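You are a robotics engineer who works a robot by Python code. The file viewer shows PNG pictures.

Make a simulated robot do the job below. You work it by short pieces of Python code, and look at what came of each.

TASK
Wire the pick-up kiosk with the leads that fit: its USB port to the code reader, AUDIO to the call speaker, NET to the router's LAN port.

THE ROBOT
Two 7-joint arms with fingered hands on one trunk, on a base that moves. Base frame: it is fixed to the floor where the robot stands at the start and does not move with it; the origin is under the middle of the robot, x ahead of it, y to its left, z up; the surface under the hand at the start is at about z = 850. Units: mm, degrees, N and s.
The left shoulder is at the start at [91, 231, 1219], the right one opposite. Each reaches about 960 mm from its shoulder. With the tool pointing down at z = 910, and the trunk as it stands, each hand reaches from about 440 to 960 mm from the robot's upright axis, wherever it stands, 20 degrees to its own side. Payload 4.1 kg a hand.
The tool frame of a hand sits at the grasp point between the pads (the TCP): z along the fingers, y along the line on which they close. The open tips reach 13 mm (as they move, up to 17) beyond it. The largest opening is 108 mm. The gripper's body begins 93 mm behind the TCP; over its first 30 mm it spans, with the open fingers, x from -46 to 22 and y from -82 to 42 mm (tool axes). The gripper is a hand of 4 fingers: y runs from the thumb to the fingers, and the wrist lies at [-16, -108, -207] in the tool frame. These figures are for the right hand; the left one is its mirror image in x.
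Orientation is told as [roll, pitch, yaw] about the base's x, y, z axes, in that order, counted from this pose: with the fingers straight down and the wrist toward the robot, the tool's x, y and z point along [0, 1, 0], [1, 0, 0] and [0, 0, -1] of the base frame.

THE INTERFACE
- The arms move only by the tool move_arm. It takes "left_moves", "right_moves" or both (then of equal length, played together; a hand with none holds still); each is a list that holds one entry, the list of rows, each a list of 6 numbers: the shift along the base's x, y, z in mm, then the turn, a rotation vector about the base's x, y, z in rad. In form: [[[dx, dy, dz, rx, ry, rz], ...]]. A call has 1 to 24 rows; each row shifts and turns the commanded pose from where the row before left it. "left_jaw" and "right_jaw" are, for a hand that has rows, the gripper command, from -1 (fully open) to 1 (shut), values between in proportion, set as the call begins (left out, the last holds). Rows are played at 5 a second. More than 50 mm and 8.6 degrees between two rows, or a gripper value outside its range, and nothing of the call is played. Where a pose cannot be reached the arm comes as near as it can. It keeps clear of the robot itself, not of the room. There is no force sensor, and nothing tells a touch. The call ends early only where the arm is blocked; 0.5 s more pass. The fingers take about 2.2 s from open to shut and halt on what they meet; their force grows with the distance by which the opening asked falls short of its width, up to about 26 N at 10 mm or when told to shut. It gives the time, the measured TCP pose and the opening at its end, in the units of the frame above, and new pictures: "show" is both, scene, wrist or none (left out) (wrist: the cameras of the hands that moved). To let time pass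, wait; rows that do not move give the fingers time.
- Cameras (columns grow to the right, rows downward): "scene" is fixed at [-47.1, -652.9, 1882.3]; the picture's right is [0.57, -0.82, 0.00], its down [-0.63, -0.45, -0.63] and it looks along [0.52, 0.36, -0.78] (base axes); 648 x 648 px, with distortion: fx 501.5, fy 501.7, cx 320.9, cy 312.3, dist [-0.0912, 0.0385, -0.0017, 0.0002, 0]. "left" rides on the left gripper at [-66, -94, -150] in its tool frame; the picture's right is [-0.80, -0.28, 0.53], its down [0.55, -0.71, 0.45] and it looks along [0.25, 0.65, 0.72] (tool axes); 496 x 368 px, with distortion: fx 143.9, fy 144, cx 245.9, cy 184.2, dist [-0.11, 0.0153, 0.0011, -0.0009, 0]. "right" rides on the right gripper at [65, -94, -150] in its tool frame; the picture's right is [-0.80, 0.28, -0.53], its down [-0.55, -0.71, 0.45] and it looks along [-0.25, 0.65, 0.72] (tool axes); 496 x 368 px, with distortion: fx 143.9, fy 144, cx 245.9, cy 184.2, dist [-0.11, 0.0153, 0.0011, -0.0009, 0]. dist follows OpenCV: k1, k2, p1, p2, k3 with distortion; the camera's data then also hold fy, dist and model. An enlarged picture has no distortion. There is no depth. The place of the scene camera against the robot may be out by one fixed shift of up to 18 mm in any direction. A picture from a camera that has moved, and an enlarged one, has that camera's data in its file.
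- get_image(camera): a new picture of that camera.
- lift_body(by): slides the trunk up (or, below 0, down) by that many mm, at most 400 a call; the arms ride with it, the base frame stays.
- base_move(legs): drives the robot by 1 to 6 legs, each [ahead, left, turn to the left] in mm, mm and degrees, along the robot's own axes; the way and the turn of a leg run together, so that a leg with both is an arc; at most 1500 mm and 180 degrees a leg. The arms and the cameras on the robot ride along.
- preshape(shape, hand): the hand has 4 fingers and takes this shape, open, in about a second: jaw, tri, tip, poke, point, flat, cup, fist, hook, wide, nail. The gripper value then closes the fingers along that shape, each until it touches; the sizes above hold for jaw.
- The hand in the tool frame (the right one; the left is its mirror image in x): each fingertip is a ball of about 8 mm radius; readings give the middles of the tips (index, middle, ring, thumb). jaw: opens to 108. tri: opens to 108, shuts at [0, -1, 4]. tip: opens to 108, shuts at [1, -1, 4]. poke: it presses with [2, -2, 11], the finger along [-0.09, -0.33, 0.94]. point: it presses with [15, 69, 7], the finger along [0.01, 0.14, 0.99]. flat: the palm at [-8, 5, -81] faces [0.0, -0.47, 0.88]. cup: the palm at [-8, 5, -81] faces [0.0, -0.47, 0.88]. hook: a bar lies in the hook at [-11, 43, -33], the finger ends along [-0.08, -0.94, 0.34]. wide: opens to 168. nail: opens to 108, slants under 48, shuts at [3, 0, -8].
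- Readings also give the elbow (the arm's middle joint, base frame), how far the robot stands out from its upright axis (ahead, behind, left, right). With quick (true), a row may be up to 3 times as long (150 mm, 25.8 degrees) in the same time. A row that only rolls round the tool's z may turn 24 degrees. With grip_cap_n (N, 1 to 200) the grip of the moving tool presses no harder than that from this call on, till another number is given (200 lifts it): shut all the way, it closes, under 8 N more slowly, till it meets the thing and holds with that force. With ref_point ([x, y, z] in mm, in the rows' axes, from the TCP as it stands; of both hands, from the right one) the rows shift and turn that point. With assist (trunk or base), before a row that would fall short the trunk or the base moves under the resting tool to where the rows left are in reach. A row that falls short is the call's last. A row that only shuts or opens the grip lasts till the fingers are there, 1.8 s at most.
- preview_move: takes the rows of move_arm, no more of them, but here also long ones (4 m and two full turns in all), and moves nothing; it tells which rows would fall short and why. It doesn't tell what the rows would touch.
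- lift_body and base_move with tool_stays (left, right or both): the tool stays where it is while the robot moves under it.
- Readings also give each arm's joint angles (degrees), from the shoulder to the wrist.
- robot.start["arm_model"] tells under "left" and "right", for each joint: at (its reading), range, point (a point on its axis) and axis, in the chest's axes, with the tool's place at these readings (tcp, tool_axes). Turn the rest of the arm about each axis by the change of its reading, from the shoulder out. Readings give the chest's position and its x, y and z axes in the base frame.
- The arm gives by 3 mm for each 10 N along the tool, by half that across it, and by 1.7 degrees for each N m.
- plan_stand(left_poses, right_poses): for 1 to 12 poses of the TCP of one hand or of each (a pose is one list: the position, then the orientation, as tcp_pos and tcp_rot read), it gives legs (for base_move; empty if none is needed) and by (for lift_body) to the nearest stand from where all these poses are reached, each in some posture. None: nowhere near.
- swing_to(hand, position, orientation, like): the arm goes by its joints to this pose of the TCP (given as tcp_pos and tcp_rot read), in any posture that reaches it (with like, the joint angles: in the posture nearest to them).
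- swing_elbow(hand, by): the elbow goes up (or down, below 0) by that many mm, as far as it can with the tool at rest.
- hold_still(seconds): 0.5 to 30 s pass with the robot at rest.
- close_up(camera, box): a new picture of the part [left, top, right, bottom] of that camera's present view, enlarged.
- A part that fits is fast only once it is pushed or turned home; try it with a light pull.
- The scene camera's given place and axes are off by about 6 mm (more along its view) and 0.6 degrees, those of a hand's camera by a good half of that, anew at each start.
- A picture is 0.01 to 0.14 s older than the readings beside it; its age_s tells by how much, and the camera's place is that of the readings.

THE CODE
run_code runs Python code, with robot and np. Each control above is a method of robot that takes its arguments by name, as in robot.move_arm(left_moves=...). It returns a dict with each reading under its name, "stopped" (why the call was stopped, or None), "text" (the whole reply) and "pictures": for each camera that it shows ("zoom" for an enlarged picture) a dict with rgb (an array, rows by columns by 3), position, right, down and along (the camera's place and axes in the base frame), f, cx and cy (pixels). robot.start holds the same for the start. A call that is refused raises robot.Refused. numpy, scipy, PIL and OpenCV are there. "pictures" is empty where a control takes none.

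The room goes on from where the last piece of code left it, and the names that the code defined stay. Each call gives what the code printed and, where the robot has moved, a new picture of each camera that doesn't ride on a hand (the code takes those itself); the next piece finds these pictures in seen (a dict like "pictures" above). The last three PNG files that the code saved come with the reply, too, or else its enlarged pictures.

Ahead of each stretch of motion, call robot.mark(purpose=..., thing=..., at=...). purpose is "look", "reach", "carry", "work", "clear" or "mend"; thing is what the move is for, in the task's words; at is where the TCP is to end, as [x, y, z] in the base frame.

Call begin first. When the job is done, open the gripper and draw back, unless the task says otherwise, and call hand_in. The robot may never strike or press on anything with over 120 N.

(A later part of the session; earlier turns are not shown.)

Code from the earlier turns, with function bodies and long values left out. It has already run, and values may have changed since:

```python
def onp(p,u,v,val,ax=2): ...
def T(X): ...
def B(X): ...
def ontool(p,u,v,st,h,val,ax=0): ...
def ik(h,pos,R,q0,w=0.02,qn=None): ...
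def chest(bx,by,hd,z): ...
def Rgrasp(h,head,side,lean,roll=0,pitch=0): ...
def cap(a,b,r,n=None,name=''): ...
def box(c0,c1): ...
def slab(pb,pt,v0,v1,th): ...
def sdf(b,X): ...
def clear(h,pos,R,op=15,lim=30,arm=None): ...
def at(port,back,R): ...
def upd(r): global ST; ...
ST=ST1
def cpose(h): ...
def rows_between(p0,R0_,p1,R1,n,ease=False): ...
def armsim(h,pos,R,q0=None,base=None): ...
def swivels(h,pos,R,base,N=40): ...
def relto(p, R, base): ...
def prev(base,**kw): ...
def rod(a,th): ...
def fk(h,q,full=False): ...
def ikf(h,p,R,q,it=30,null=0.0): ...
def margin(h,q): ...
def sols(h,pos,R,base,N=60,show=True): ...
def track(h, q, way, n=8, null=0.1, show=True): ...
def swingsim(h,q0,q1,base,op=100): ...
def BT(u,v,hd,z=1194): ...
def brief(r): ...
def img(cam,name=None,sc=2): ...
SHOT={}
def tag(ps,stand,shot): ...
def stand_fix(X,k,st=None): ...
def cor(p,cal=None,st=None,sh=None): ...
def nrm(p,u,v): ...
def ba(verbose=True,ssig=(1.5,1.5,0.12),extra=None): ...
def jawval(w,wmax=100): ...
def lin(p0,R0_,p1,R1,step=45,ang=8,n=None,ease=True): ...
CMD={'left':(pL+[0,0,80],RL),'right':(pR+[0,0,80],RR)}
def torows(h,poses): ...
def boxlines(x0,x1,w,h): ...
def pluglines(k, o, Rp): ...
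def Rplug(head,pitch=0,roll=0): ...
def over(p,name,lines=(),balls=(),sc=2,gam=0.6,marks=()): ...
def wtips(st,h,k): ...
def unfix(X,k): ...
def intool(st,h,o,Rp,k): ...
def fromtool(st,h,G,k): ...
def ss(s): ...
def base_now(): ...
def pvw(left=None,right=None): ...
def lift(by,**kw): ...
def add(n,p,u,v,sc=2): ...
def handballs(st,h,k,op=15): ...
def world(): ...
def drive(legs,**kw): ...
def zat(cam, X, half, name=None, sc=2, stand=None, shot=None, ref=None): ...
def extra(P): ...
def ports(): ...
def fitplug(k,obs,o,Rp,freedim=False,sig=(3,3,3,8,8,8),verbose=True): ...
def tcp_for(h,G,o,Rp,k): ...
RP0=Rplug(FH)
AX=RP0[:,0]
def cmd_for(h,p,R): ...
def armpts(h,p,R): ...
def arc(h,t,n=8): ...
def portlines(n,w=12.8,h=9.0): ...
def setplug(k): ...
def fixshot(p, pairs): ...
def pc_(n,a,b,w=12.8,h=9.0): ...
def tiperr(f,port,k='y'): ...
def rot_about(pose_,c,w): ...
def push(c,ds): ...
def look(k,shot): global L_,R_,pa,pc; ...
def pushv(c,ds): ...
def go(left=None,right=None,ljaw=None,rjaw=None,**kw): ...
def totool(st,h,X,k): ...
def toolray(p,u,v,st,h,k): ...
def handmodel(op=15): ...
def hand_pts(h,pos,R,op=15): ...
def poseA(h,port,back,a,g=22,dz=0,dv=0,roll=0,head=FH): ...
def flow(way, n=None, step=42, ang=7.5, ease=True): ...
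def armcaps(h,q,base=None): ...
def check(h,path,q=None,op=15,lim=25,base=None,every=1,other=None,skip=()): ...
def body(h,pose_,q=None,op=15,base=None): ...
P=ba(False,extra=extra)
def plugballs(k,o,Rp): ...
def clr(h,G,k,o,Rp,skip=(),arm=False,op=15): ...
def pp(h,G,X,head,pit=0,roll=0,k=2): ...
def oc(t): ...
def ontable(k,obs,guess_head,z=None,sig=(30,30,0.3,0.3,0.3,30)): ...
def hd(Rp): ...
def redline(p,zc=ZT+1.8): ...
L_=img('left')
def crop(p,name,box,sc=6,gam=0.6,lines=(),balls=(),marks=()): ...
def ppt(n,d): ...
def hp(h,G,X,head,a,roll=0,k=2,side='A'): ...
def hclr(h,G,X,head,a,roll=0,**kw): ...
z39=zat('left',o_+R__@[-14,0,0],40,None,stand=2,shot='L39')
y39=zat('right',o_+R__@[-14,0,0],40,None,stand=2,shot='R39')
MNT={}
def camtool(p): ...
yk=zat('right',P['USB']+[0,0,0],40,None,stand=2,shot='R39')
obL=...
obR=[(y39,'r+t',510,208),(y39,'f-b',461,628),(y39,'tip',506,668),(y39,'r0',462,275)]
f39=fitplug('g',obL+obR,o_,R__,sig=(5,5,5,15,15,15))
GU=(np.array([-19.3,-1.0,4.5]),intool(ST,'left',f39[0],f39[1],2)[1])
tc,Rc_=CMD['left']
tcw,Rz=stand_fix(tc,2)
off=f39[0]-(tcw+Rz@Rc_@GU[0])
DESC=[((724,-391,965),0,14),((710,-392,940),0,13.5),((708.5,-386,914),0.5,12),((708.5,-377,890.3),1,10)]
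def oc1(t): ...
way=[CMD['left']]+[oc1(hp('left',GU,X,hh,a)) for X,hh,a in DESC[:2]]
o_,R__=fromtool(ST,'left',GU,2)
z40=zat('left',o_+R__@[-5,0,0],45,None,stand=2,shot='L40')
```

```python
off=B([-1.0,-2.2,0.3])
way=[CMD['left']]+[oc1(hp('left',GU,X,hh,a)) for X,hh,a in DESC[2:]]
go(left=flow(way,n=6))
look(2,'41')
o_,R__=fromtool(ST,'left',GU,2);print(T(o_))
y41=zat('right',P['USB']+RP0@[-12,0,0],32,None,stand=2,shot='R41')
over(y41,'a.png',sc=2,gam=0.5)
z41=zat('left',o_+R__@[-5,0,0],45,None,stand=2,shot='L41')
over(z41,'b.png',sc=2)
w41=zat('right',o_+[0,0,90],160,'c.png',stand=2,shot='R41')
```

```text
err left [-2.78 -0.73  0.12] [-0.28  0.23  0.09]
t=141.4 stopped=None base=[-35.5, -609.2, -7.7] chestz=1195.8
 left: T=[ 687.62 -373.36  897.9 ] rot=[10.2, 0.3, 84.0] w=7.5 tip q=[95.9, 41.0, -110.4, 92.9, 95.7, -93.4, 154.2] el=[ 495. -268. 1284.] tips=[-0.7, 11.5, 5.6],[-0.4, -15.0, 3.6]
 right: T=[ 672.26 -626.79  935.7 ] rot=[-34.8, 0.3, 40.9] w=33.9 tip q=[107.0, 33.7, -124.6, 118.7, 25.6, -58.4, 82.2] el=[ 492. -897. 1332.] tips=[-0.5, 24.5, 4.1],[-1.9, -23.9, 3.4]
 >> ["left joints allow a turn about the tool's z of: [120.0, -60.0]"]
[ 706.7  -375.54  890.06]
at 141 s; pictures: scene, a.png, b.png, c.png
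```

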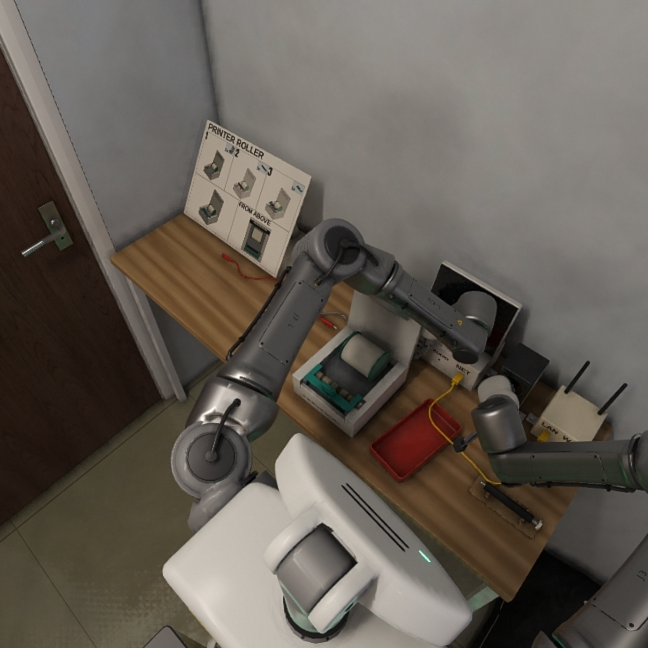

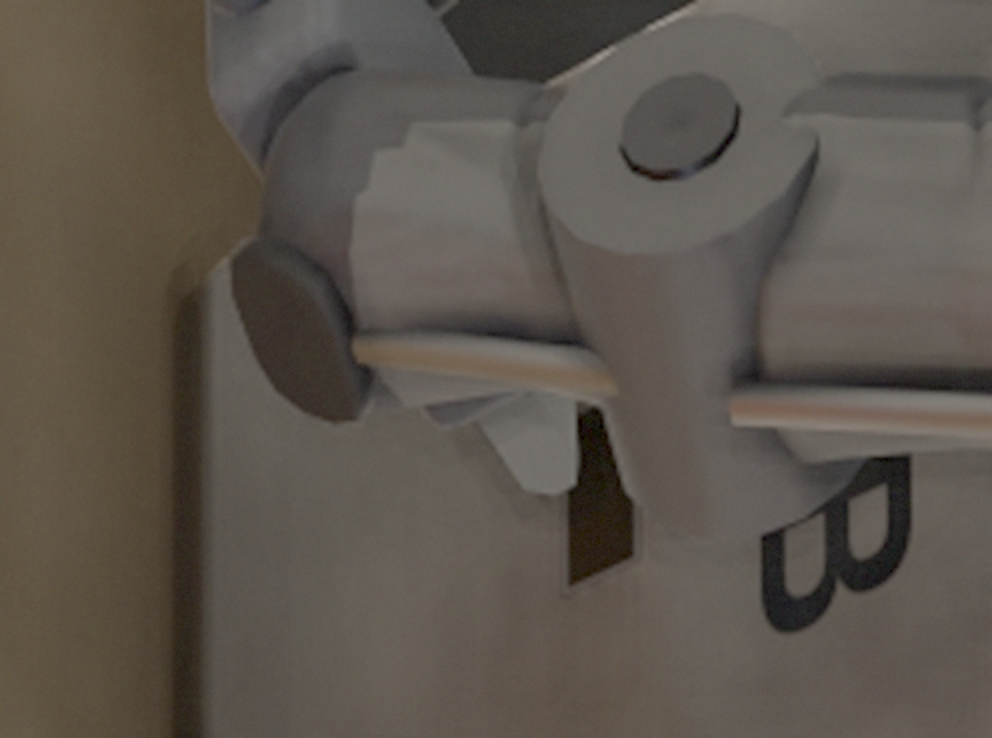

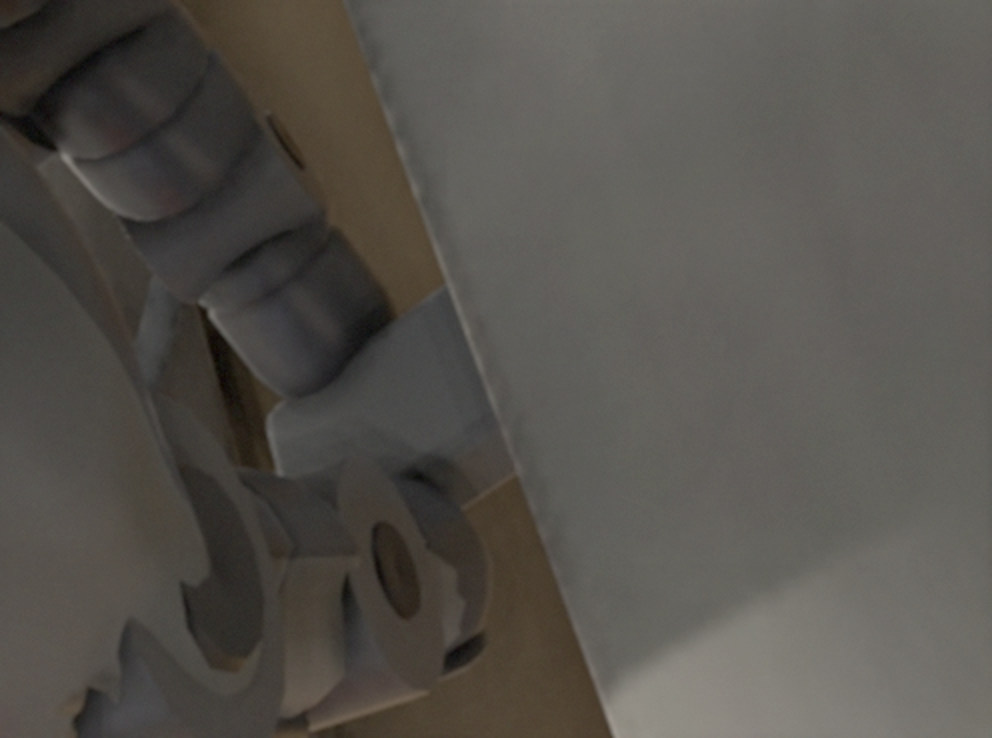

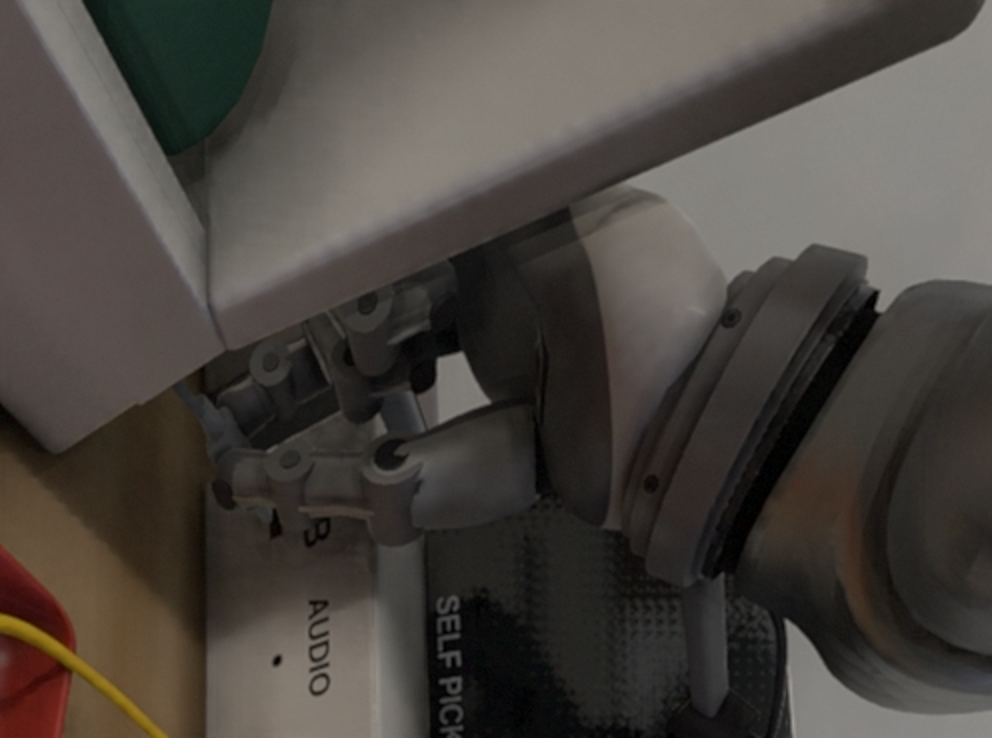

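```python
y41b=zat('right',P['USB']+RP0@[-4,-5,0],20,None,stand=2,shot='R41')
over(y41b,'a.png',sc=2,gam=0.5)
n41=zat('left',P['NET']+RP0@[-20,0,0],40,None,stand=2,shot='L41')
over(n41,'b.png',sc=2,lines=pluglines('y',P['NET'],RP0))
e0=P['USB'].copy();e0[2]=934
over(z41,'c.png',sc=2,lines=pluglines('g',o_,R__)+[(e0+RP0@[0,40,0],e0+RP0@[0,-40,0])])
```

```text
at 141 s; pictures: a.png, b.png, c.png
```

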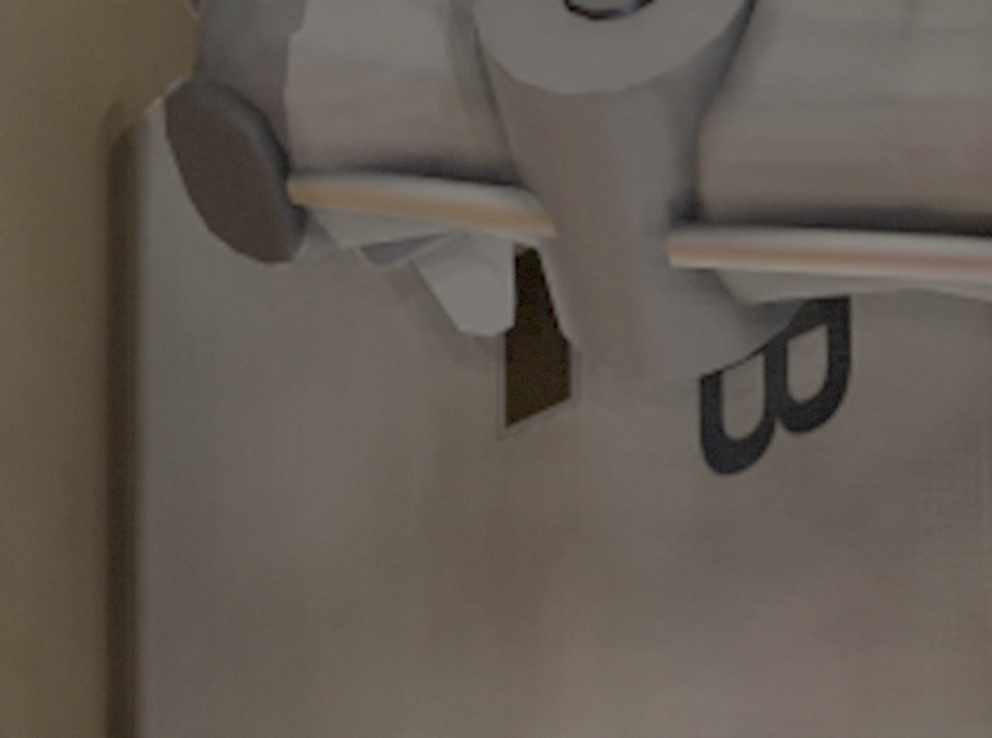

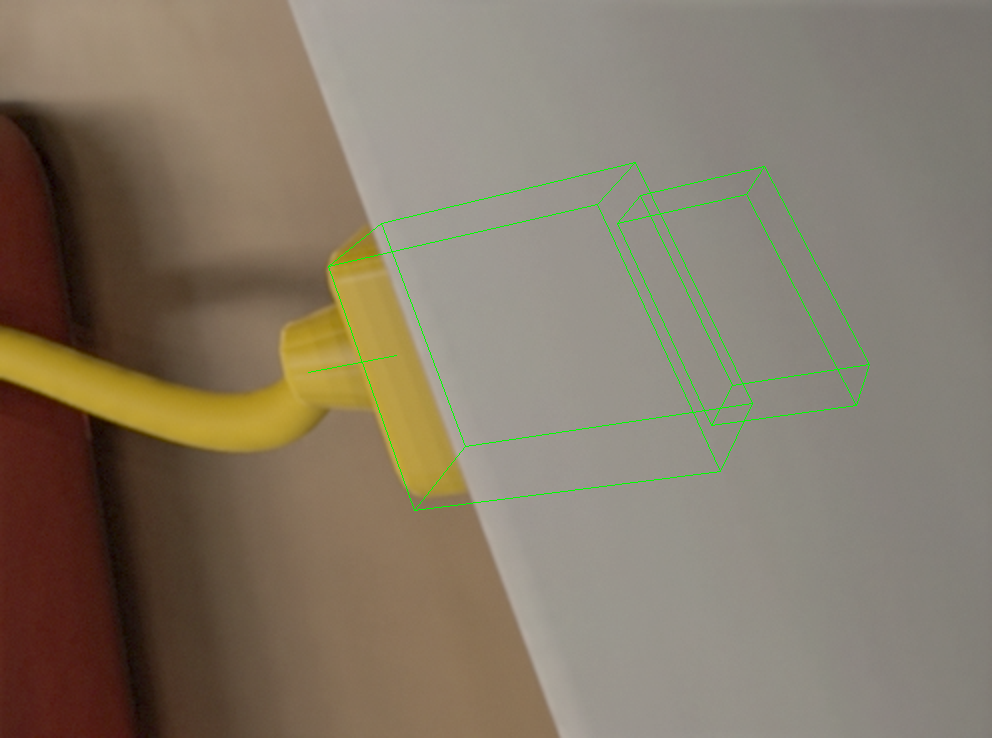

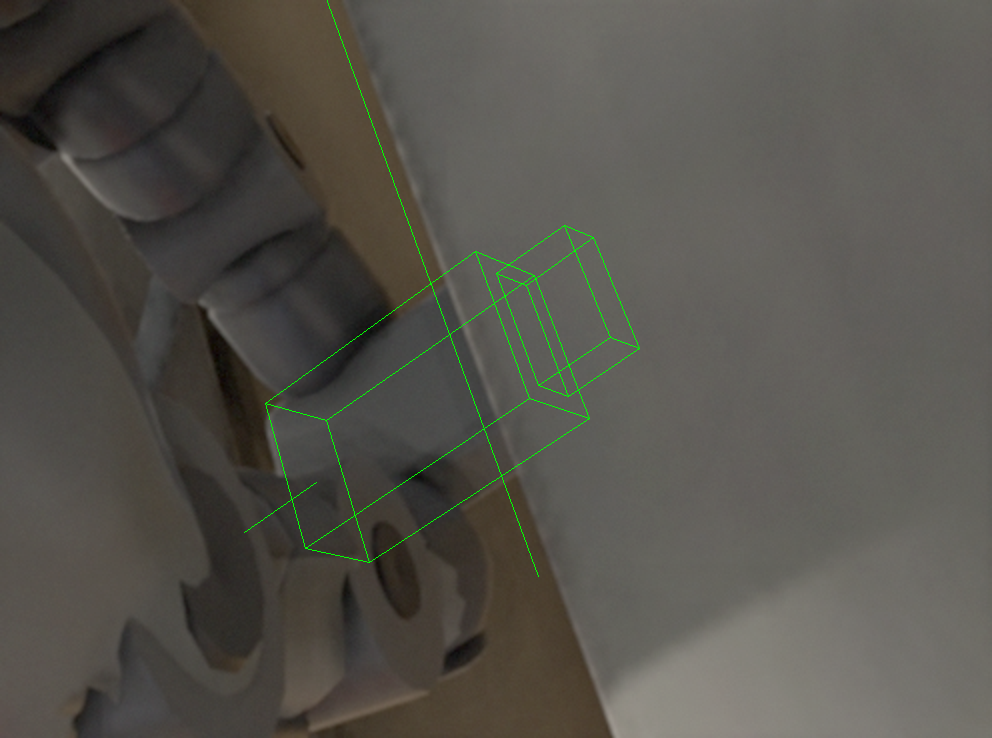

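```python
SHOT['R41']=SHOT['R39'].copy()
fixshot(y41b,[(pc_('USB',-1,1,13.5,5.8),571,397),(pc_('USB',-1,-1,13.5,5.8),507,428)])
ob=[(y41b,'c-b',461,331),(y41b,'b-b',413,263),(y41b,'f-b',378,266),(z41,'r+t',273,409)]
f41=fitplug('g',ob,o_,R__,sig=(3,3,3,2,2,2))
print('tip err',tiperr(f41,'USB','g'))
over(y41b,'a.png',sc=2,gam=0.5,lines=pluglines('g',f41[0],f41[1])+portlines('USB',13.5,5.8))
over(z41,'b.png',sc=2,lines=pluglines('g',f41[0],f41[1]))
```

```text
R41 shot [-0.12  0.21  0.13 -0.2  -0.08 -0.07] res [ 0.1  0.  -0.1  0. ]
plug at [ 708.49 -377.09  891.08] roll,pitch(up),head [ 1.18 -3.23 -0.57] delta [ 1.84 -1.47  1.04  0.44  3.34  1.29] dims [27.41 15.29  8.93  8.21 11.78  4.48 10.  ] 
 res [0.5 1.8 0.1 0.1]
tip err [-5.71 -0.62  0.71]
at 141 s; pictures: a.png, b.png
```

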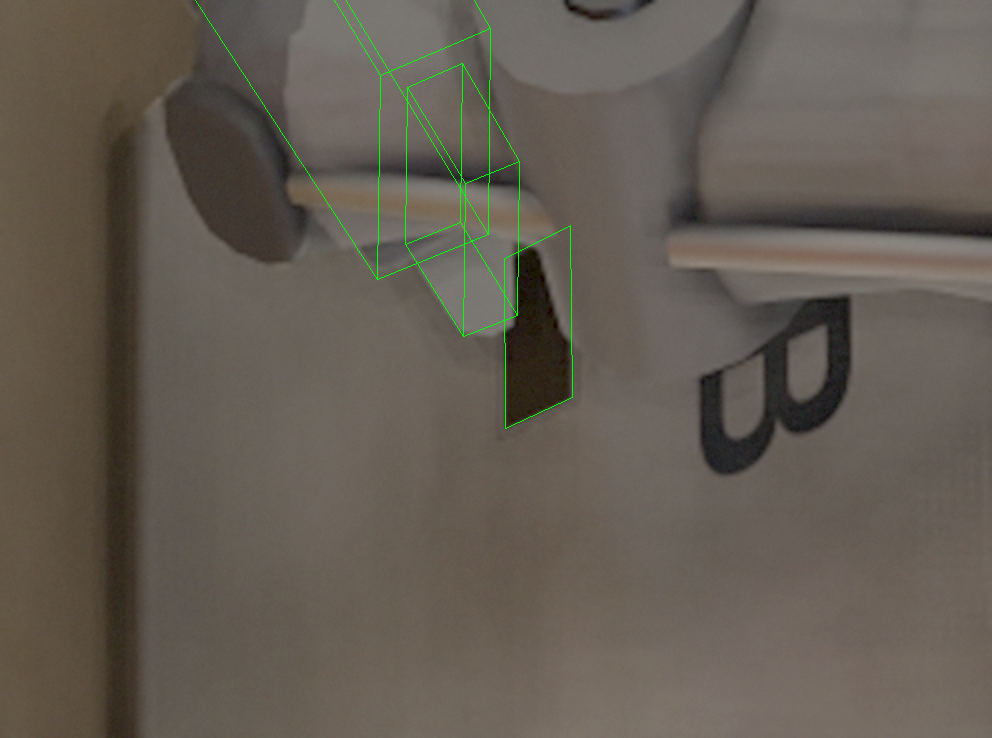

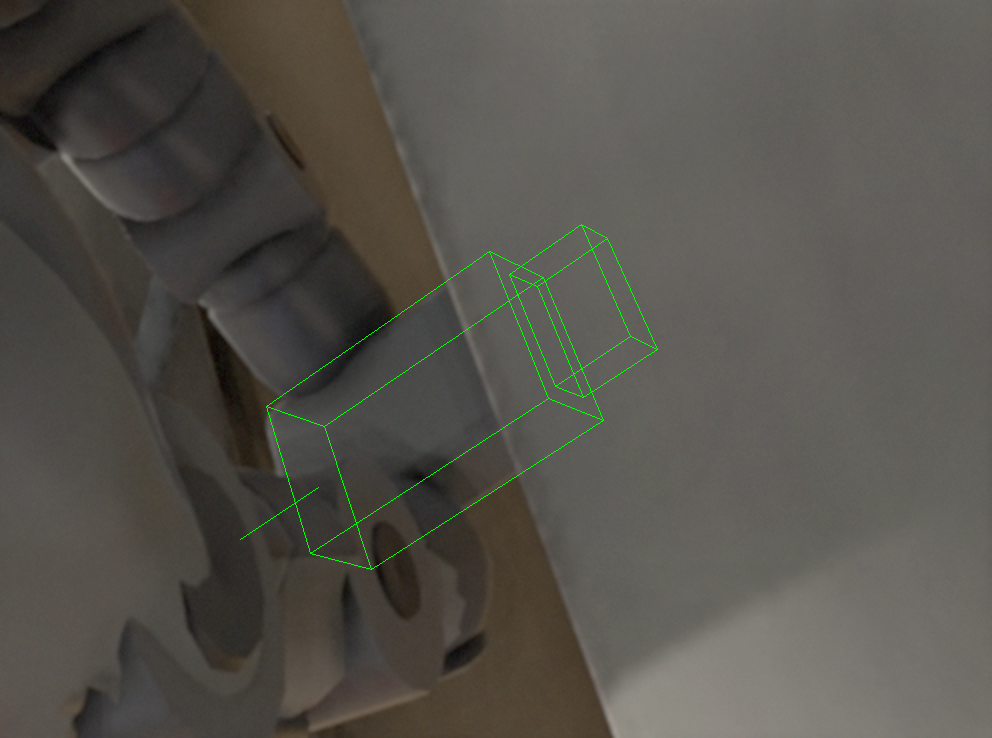

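```python
c0=CMD['left'];tipw=f41[0]+f41[1]@[10,0,0]
def stepin(c,d,w,piv):
    p,R=rot_about(c,piv,RP0@np.array(w,float));return p+RP0@np.array(d,float),R
piv=c0[0]+(tipw-cpose('left')[0])
path=[stepin(c0,[3.5,0.4,-0.5],[0,-0.4,0],piv),stepin(c0,[7,0.4,-0.5],[0,-1.0,0],piv),stepin(c0,[10.5,0.4,-0.5],[0,-1.7,0],piv)]
robot.mark(purpose='work',thing='USB plug into the kiosk USB port',at=[float(x) for x in path[-1][0]+AX*5])
go(left=path)
look(2,'42')
o_,R__=fromtool(ST,'left',GU,2);print(T(o_))
SHOT['R42']=SHOT['R41'].copy()
y42=zat('right',P['USB']+RP0@[-6,-5,0],22,None,stand=2,shot='R42')
over(y42,'a.png',sc=2,gam=0.5,lines=portlines('USB',13.5,5.8))
z42=zat('left',o_+R__@[-20,0,0],45,None,stand=2,shot='L42')
over(z42,'b.png',sc=2,lines=pluglines('g',o_,R__))
```

```text
err left [-3.61 -1.76  1.94] [0.09 0.39 0.09]
t=142.5 stopped=None base=[-35.7, -609.1, -7.7] chestz=1196.0
 left: T=[ 697.08 -374.08  898.3 ] rot=[8.7, 0.0, 84.0] w=7.2 tip q=[95.6, 40.3, -110.6, 91.6, 94.4, -92.9, 154.4] el=[ 500. -271. 1279.] tips=[-0.6, 10.5, 3.9],[-0.4, -15.0, 3.6]
 right: T=[ 670.91 -626.45  936.2 ] rot=[-34.8, 0.2, 40.9] w=33.9 tip q=[107.0, 33.6, -124.6, 118.6, 25.6, -58.3, 82.2] el=[ 490. -896. 1338.] tips=[-0.5, 24.5, 4.1],[-1.9, -23.9, 3.4]
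 >> ["left joints allow a turn about the tool's z of: [120.0, -60.0]"]
[ 716.36 -376.24  890.93]
at 143 s; pictures: scene, a.png, b.png
```

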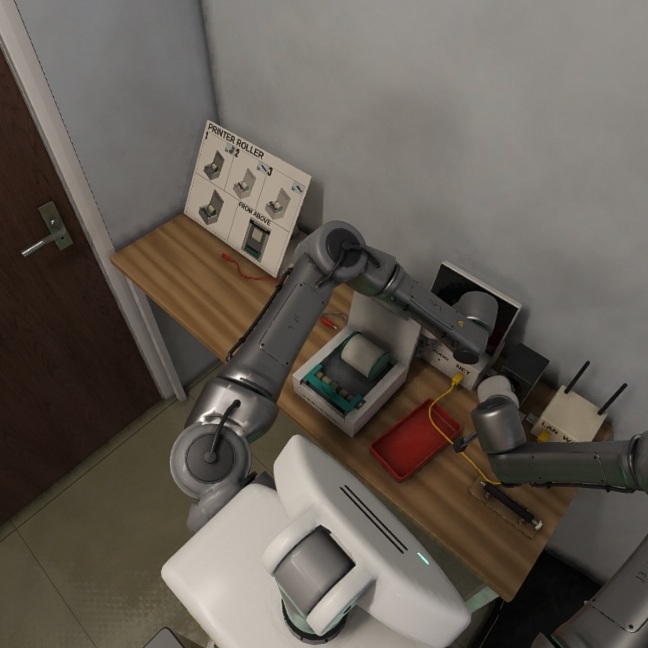

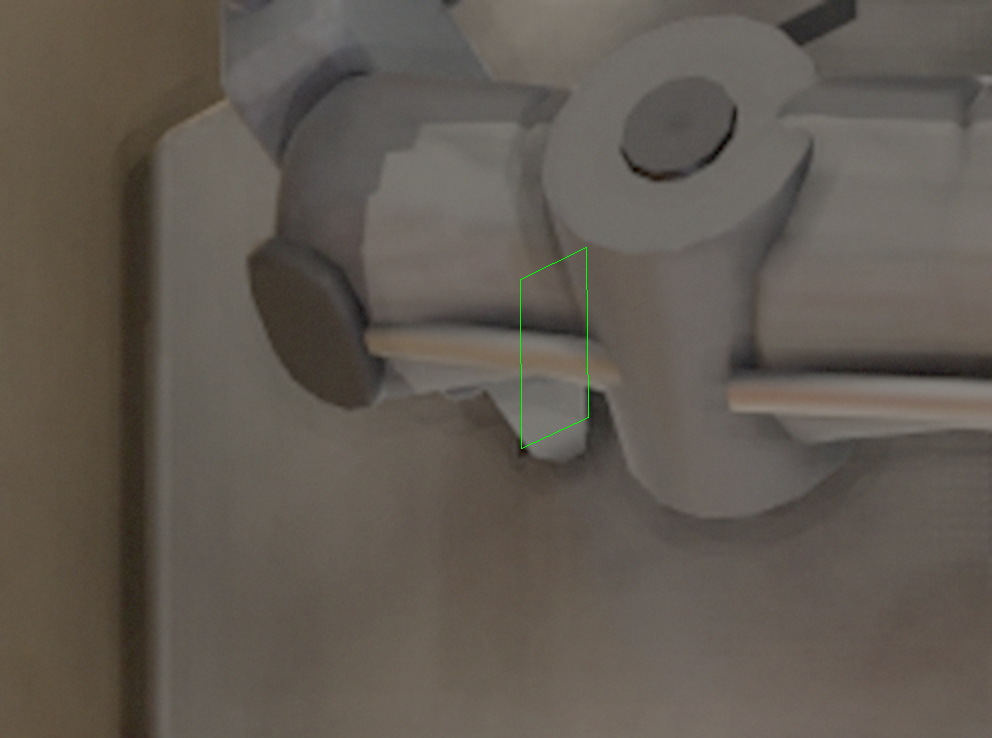

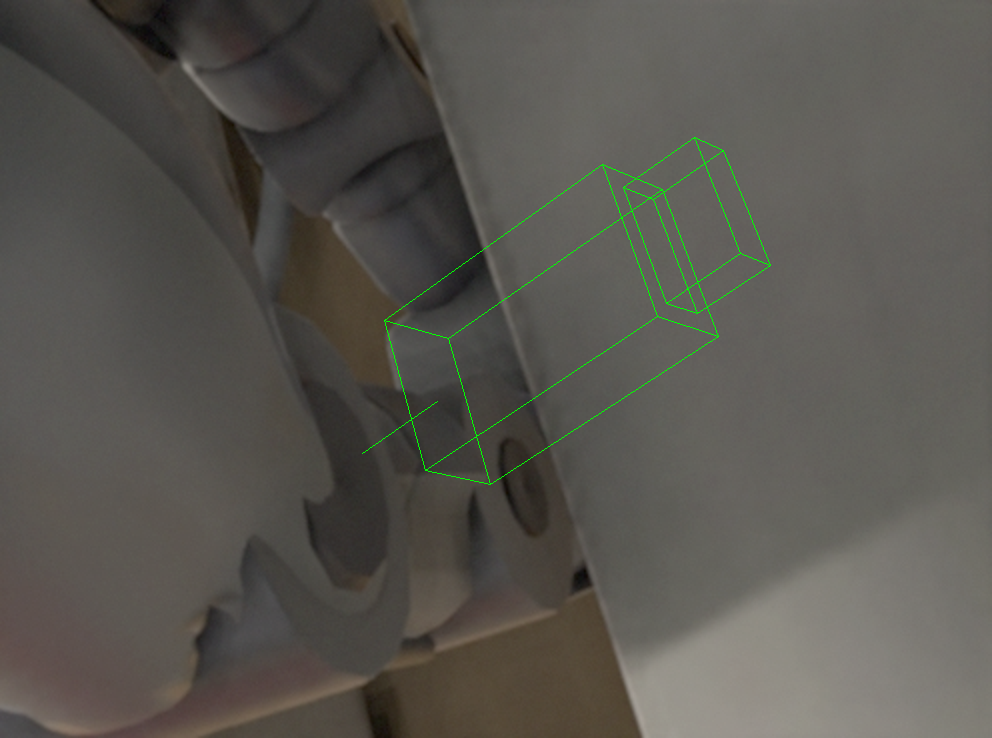

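```python
c1=CMD['left']
robot.mark(purpose='mend',thing='USB plug at the kiosk USB port',at=[float(x) for x in c1[0]+RP0@[-5.5,3,0]])
go(left=pushv(c1,[[-4.5,0.8,0],[-5.5,3.0,0]]))
look(2,'43')
o_,R__=fromtool(ST,'left',GU,2);print(T(o_))
SHOT['R43']=SHOT['R41'].copy()
y43=zat('right',P['USB']+RP0@[-6,-5,0],22,None,stand=2,shot='R43')
over(y43,'a.png',sc=2,gam=0.5,lines=portlines('USB',13.5,5.8))
z43=zat('left',o_+R__@[-20,0,0],45,None,stand=2,shot='L43')
over(z43,'b.png',sc=2,lines=pluglines('g',o_,R__))
```

```text
err left [-2.37 -2.42  1.44] [-0.04  0.1   0.09]
t=143.4 stopped=None base=[-35.4, -609.2, -7.7] chestz=1200.4
 left: T=[ 692.85 -371.69  897.8 ] rot=[8.4, 0.1, 84.0] w=7.2 tip q=[95.7, 40.8, -111.4, 92.9, 94.1, -92.0, 155.4] el=[ 497. -268. 1284.] tips=[-0.6, 10.5, 3.9],[-0.4, -15.0, 3.6]
 right: T=[ 671.3  -627.21  935.3 ] rot=[-34.8, 0.2, 40.9] w=33.9 tip q=[106.6, 33.4, -124.7, 118.5, 25.2, -58.6, 82.4] el=[ 490. -897. 1337.] tips=[-0.5, 24.5, 4.1],[-1.9, -23.9, 3.4]
 >> ["left joints allow a turn about the tool's z of: [120.0, -60.0]"]
[ 712.17 -373.85  890.53]
at 143 s; pictures: scene, a.png, b.png
```

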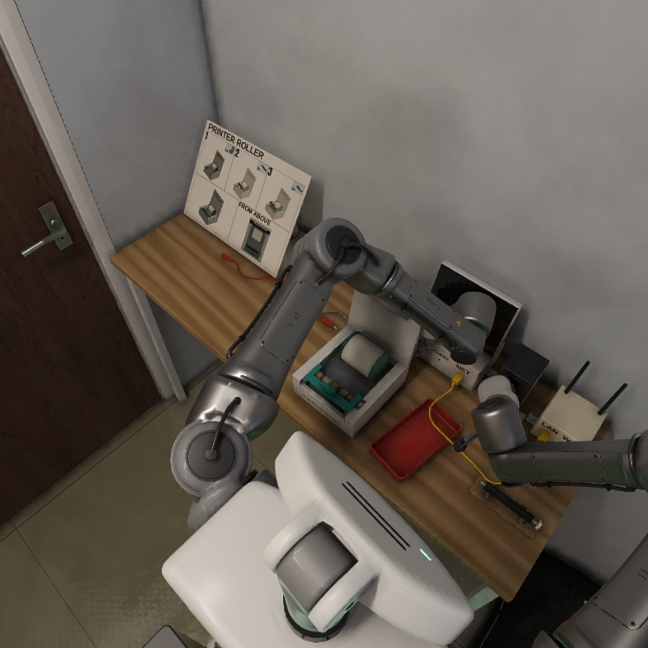

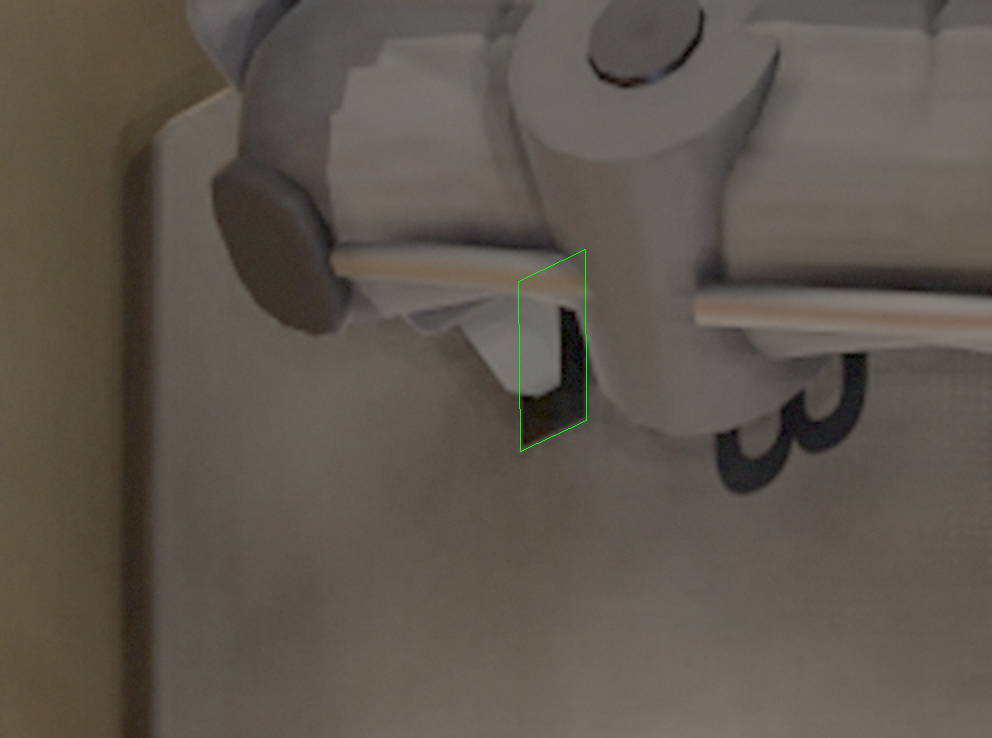

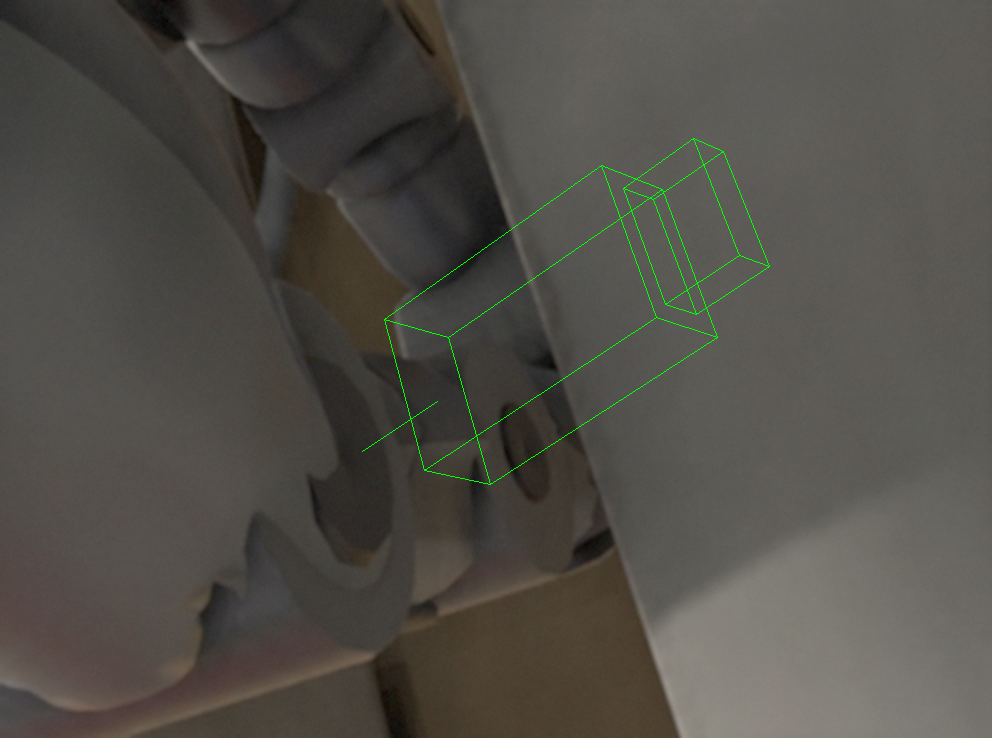

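```python
def edgeu(p,pts,z=933.):
    q=cor(p);return [ (RP0.T@(onp(q,(u+.5)/2-.5,(v+.5)/2-.5,z)-P['USB']))[:2].round(2) for u,v in pts]
print(edgeu(z41,[(344,0),(493,409),(610,736)]))
print(edgeu(z42,[(405,0),(515,330),(645,736)]))
print(edgeu(z43,[(440,0),(539,297),(682,736)]))
def shiftshot(p,d):
    SHOT[p['shot']]=SHOT[p['shot']]+np.concatenate([p['A'].T@d,np.zeros(3)])
crop(z42,'a.png',(340,250,560,450),sc=8);crop(z43,'b.png',(340,220,560,420),sc=8);crop(z41,'c.png',(220,330,440,530),sc=8)
import os;os.remove('_t.png')
```

```text
[array([0.81, 7.22]), array([  0.54, -28.29]), array([  0.25, -50.06])]
[array([1.01, 4.08]), array([  1.13, -24.25]), array([  0.91, -51.12])]
[array([-0.12,  4.29]), array([ -0.14, -20.78]), array([ -0.38, -49.52])]
at 143 s; pictures: a.png, b.png, c.png
```

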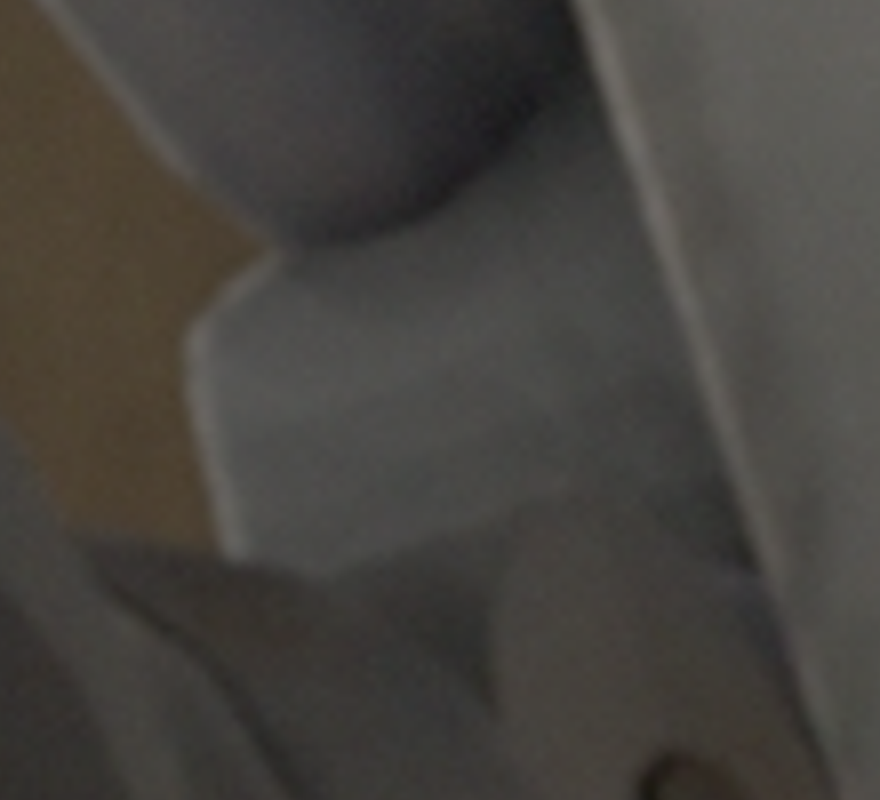

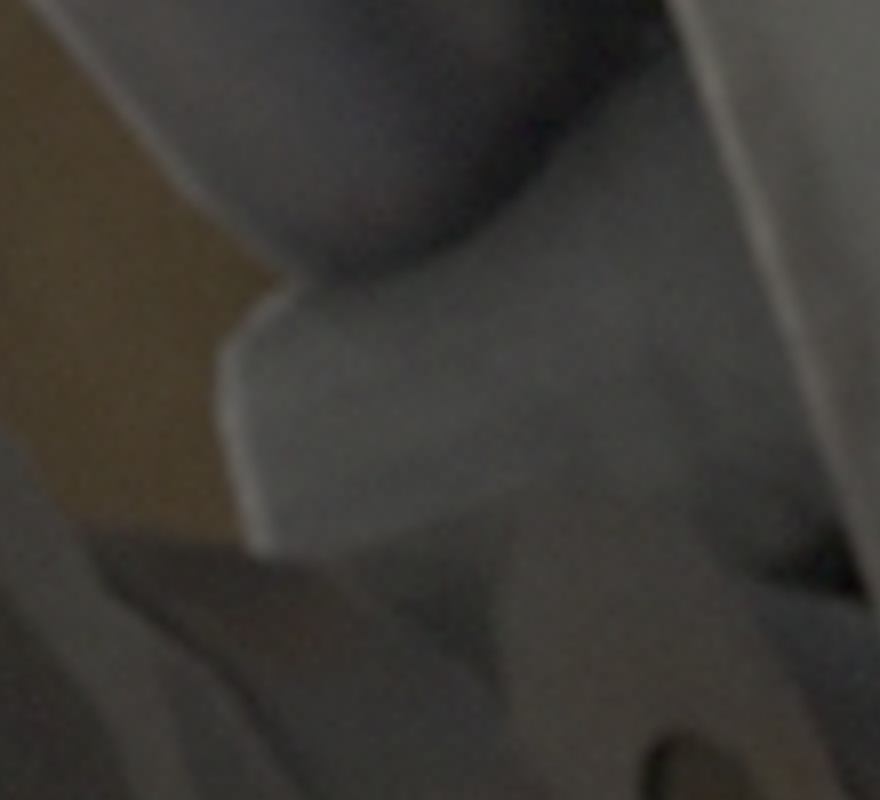

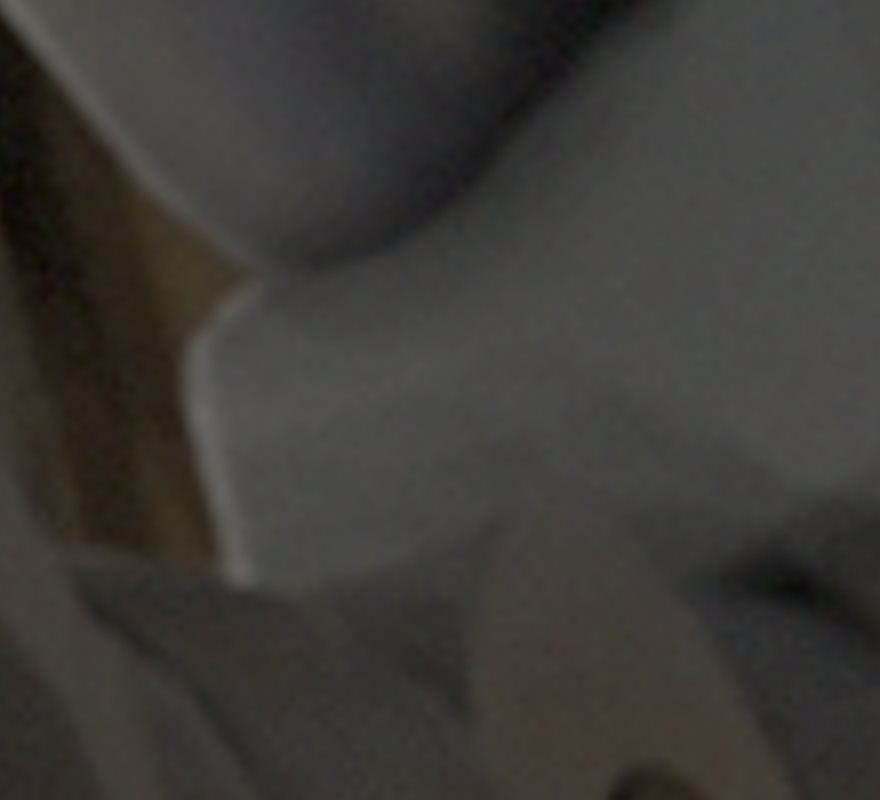

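```python
cor(z42);cor(z43)
shiftshot(z42,AX*-0.55);shiftshot(z43,AX*0.7)
fixshot(y43,[(pc_('USB',-1,1,13.5,5.8),586,417),(pc_('USB',-1,-1,13.5,5.8),521,448)])
fixshot(y42,[(pc_('USB',-1,-1,13.5,5.8),521,454)])
for nm,ob in (('41',[(y41b,'c-b',461,331),(y41b,'f-b',378,266),(z41,'r+t',268.7,416.3)]),('42',[(y42,'c-b',528,452),(y42,'f-b',447,402),(z42,'r+t',388.7,333.7)]),('43',[(y43,'c-b',506,389),(y43,'f-b',420,333),(z43,'r+t',397,306.3)])):
    f=fitplug('g',ob,P['USB']-AX*12,Rplug(-2,0,1),sig=(8,8,8,1,2,1.5));print(nm,'tip err',tiperr(f,'USB','g'))
```

```text
R43 shot [-0.12  0.23  0.15 -0.22 -0.08 -0.07] res [ 0.1  0.  -0.1  0. ]
R42 shot [-0.12  0.15  0.1  -0.15 -0.07 -0.07] res [-0.  0.]
plug at [ 707.59 -377.71  891.45] roll,pitch(up),head [ 1.01 -1.95 -1.46] delta [-4.76 -1.33  1.67  0.01  1.96  0.5 ] dims [27.41 15.29  8.93  8.21 11.78  4.48 10.  ] 
 res [0.3 0.4 0.1]
41 tip err [-6.6  -1.41  1.3 ]
plug at [ 715.9  -378.12  890.57] roll,pitch(up),head [ 1.06 -2.23 -1.94] delta [ 3.56 -1.47  0.79  0.06  2.23  0.02] dims [27.41 15.29  8.93  8.21 11.78  4.48 10.  ] 
 res [0.3 1.4 0.2]
42 tip err [ 1.72 -1.83  0.37]
plug at [ 714.46 -374.28  889.64] roll,pitch(up),head [ 1.15 -2.45 -2.8 ] delta [ 1.98  2.31 -0.2   0.16  2.43 -0.84] dims [27.41 15.29  8.93  8.21 11.78  4.48 10.  ] 
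 res [0.2 1.3 0.3]
43 tip err [ 0.24  1.85 -0.6 ]
at 143 s; pictures: none, as the robot has not moved
```

```python
c2=CMD['left']
robot.mark(purpose='work',thing='USB plug into the kiosk USB port',at=[float(x) for x in c2[0]+AX*13])
go(left=pushv(c2,[[3.5,0,0],[7,0,-0.2]]))
def lk(n):
    global yy,zz
    look(2,n)
    o_,R__=fromtool(ST,'left',GU,2);print(T(o_))
    SHOT['R'+n]=SHOT['R43'].copy()
    yy=zat('right',P['USB']+RP0@[-6,-5,0],22,None,stand=2,shot='R'+n)
    over(yy,'a.png',sc=2,gam=0.5,lines=portlines('USB',13.5,5.8))
    zz=zat('left',o_+R__@[-20,0,0],45,None,stand=2,shot='L'+n)
    over(zz,'b.png',sc=2,lines=pluglines('g',o_,R__))
    zat('right',o_+[60,-80,110],150,'c.png',stand=2,shot='R'+n)
lk('44')
```

```text
err left [-3.73 -1.55  1.14] [0.09 0.39 0.09]
t=144.3 stopped=None base=[-35.6, -609.1, -7.7] chestz=1200.7
 left: T=[ 698.49 -370.88  897.3 ] rot=[8.7, 0.0, 84.0] w=8.1 tip q=[95.4, 40.1, -111.2, 91.1, 94.2, -92.3, 154.1] el=[ 501. -270. 1279.] tips=[-4.0, 11.2, 4.9],[-0.4, -15.0, 3.6]
 right: T=[ 670.89 -627.16  935.5 ] rot=[-34.8, 0.2, 40.9] w=33.9 tip q=[106.6, 33.4, -124.7, 118.4, 25.2, -58.5, 82.4] el=[ 490. -897. 1337.] tips=[-0.5, 24.5, 4.1],[-1.9, -23.9, 3.4]
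 >> ["left joints allow a turn about the tool's z of: [120.0, -60.0]"]
[ 717.78 -373.04  889.93]
at 145 s; pictures: scene, a.png, b.png, c.png
```

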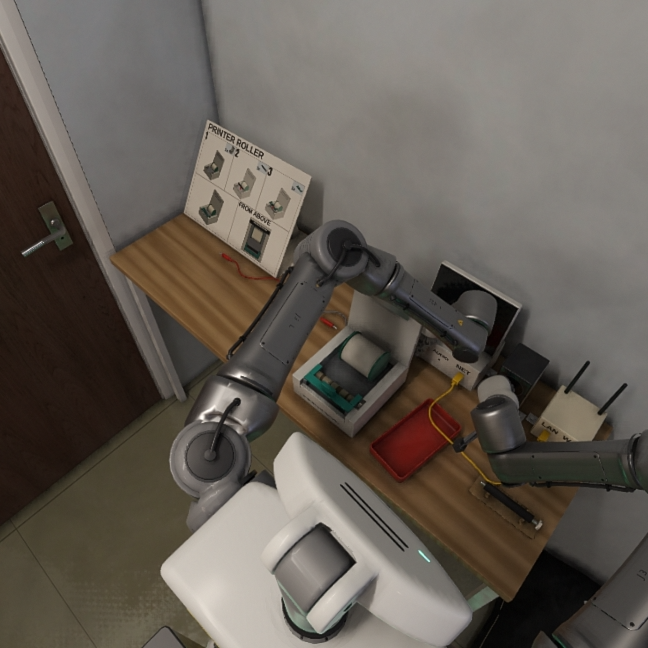

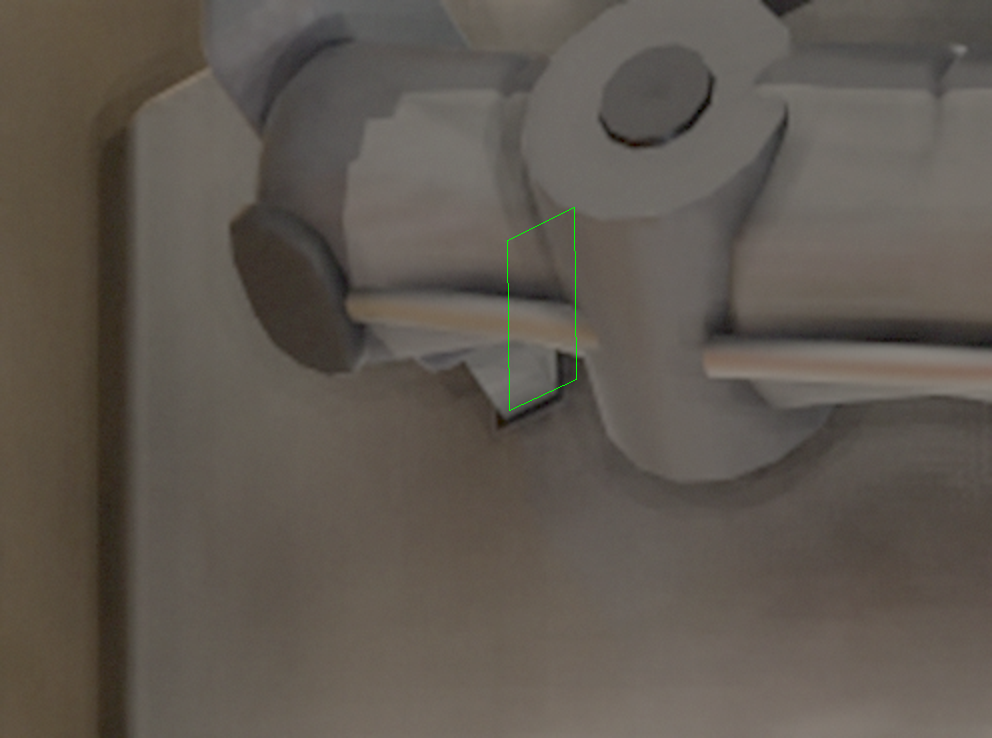

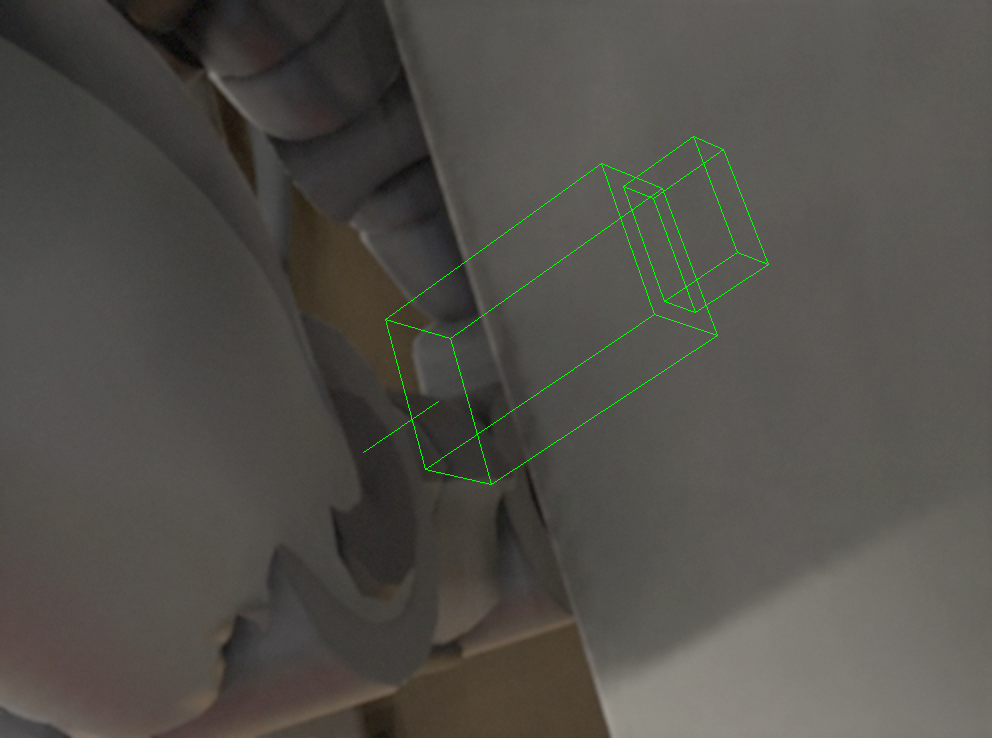

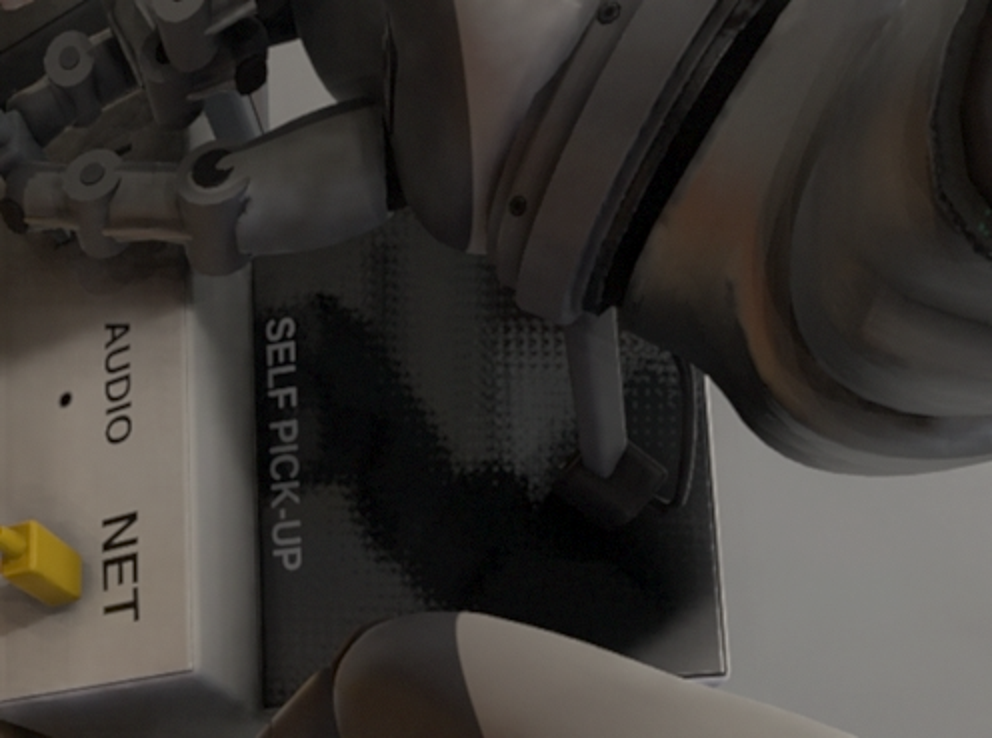

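```python
c3=CMD['left'];piv=c3[0]+c3[1]@[0,0,4.5]
go(left=[stepin(c3,[2.5,-0.2,-0.1],[0,-1.3,0],piv),stepin(c3,[5,-0.4,-0.2],[0,-2.6,0],piv),stepin(c3,[7.5,-0.5,-0.3],[0,-3.8,0],piv)])
lk('45')
```

```text
err left [-4.4  -2.38 -0.8 ] [ 0.12  0.59 -0.  ]
t=145.8 stopped=None base=[-35.6, -609.1, -7.7] chestz=1199.6
 left: T=[ 705.02 -372.27  895.1 ] rot=[5.1, 0.1, 83.9] w=6.6 tip q=[95.4, 40.5, -111.6, 92.5, 91.4, -90.6, 157.2] el=[ 498. -267. 1282.] tips=[-1.2, 10.3, 4.0],[-0.4, -15.0, 3.6]
 right: T=[ 670.91 -627.26  935.4 ] rot=[-34.8, 0.2, 40.9] w=33.9 tip q=[106.5, 33.4, -124.7, 118.3, 25.2, -58.4, 82.3] el=[ 490. -897. 1337.] tips=[-0.5, 24.5, 4.1],[-1.9, -23.9, 3.4]
 >> ["left joints allow a turn about the tool's z of: [130.0, -60.0]"]
[ 724.72 -374.48  888.9 ]
at 146 s; pictures: scene, a.png, b.png, c.png
```

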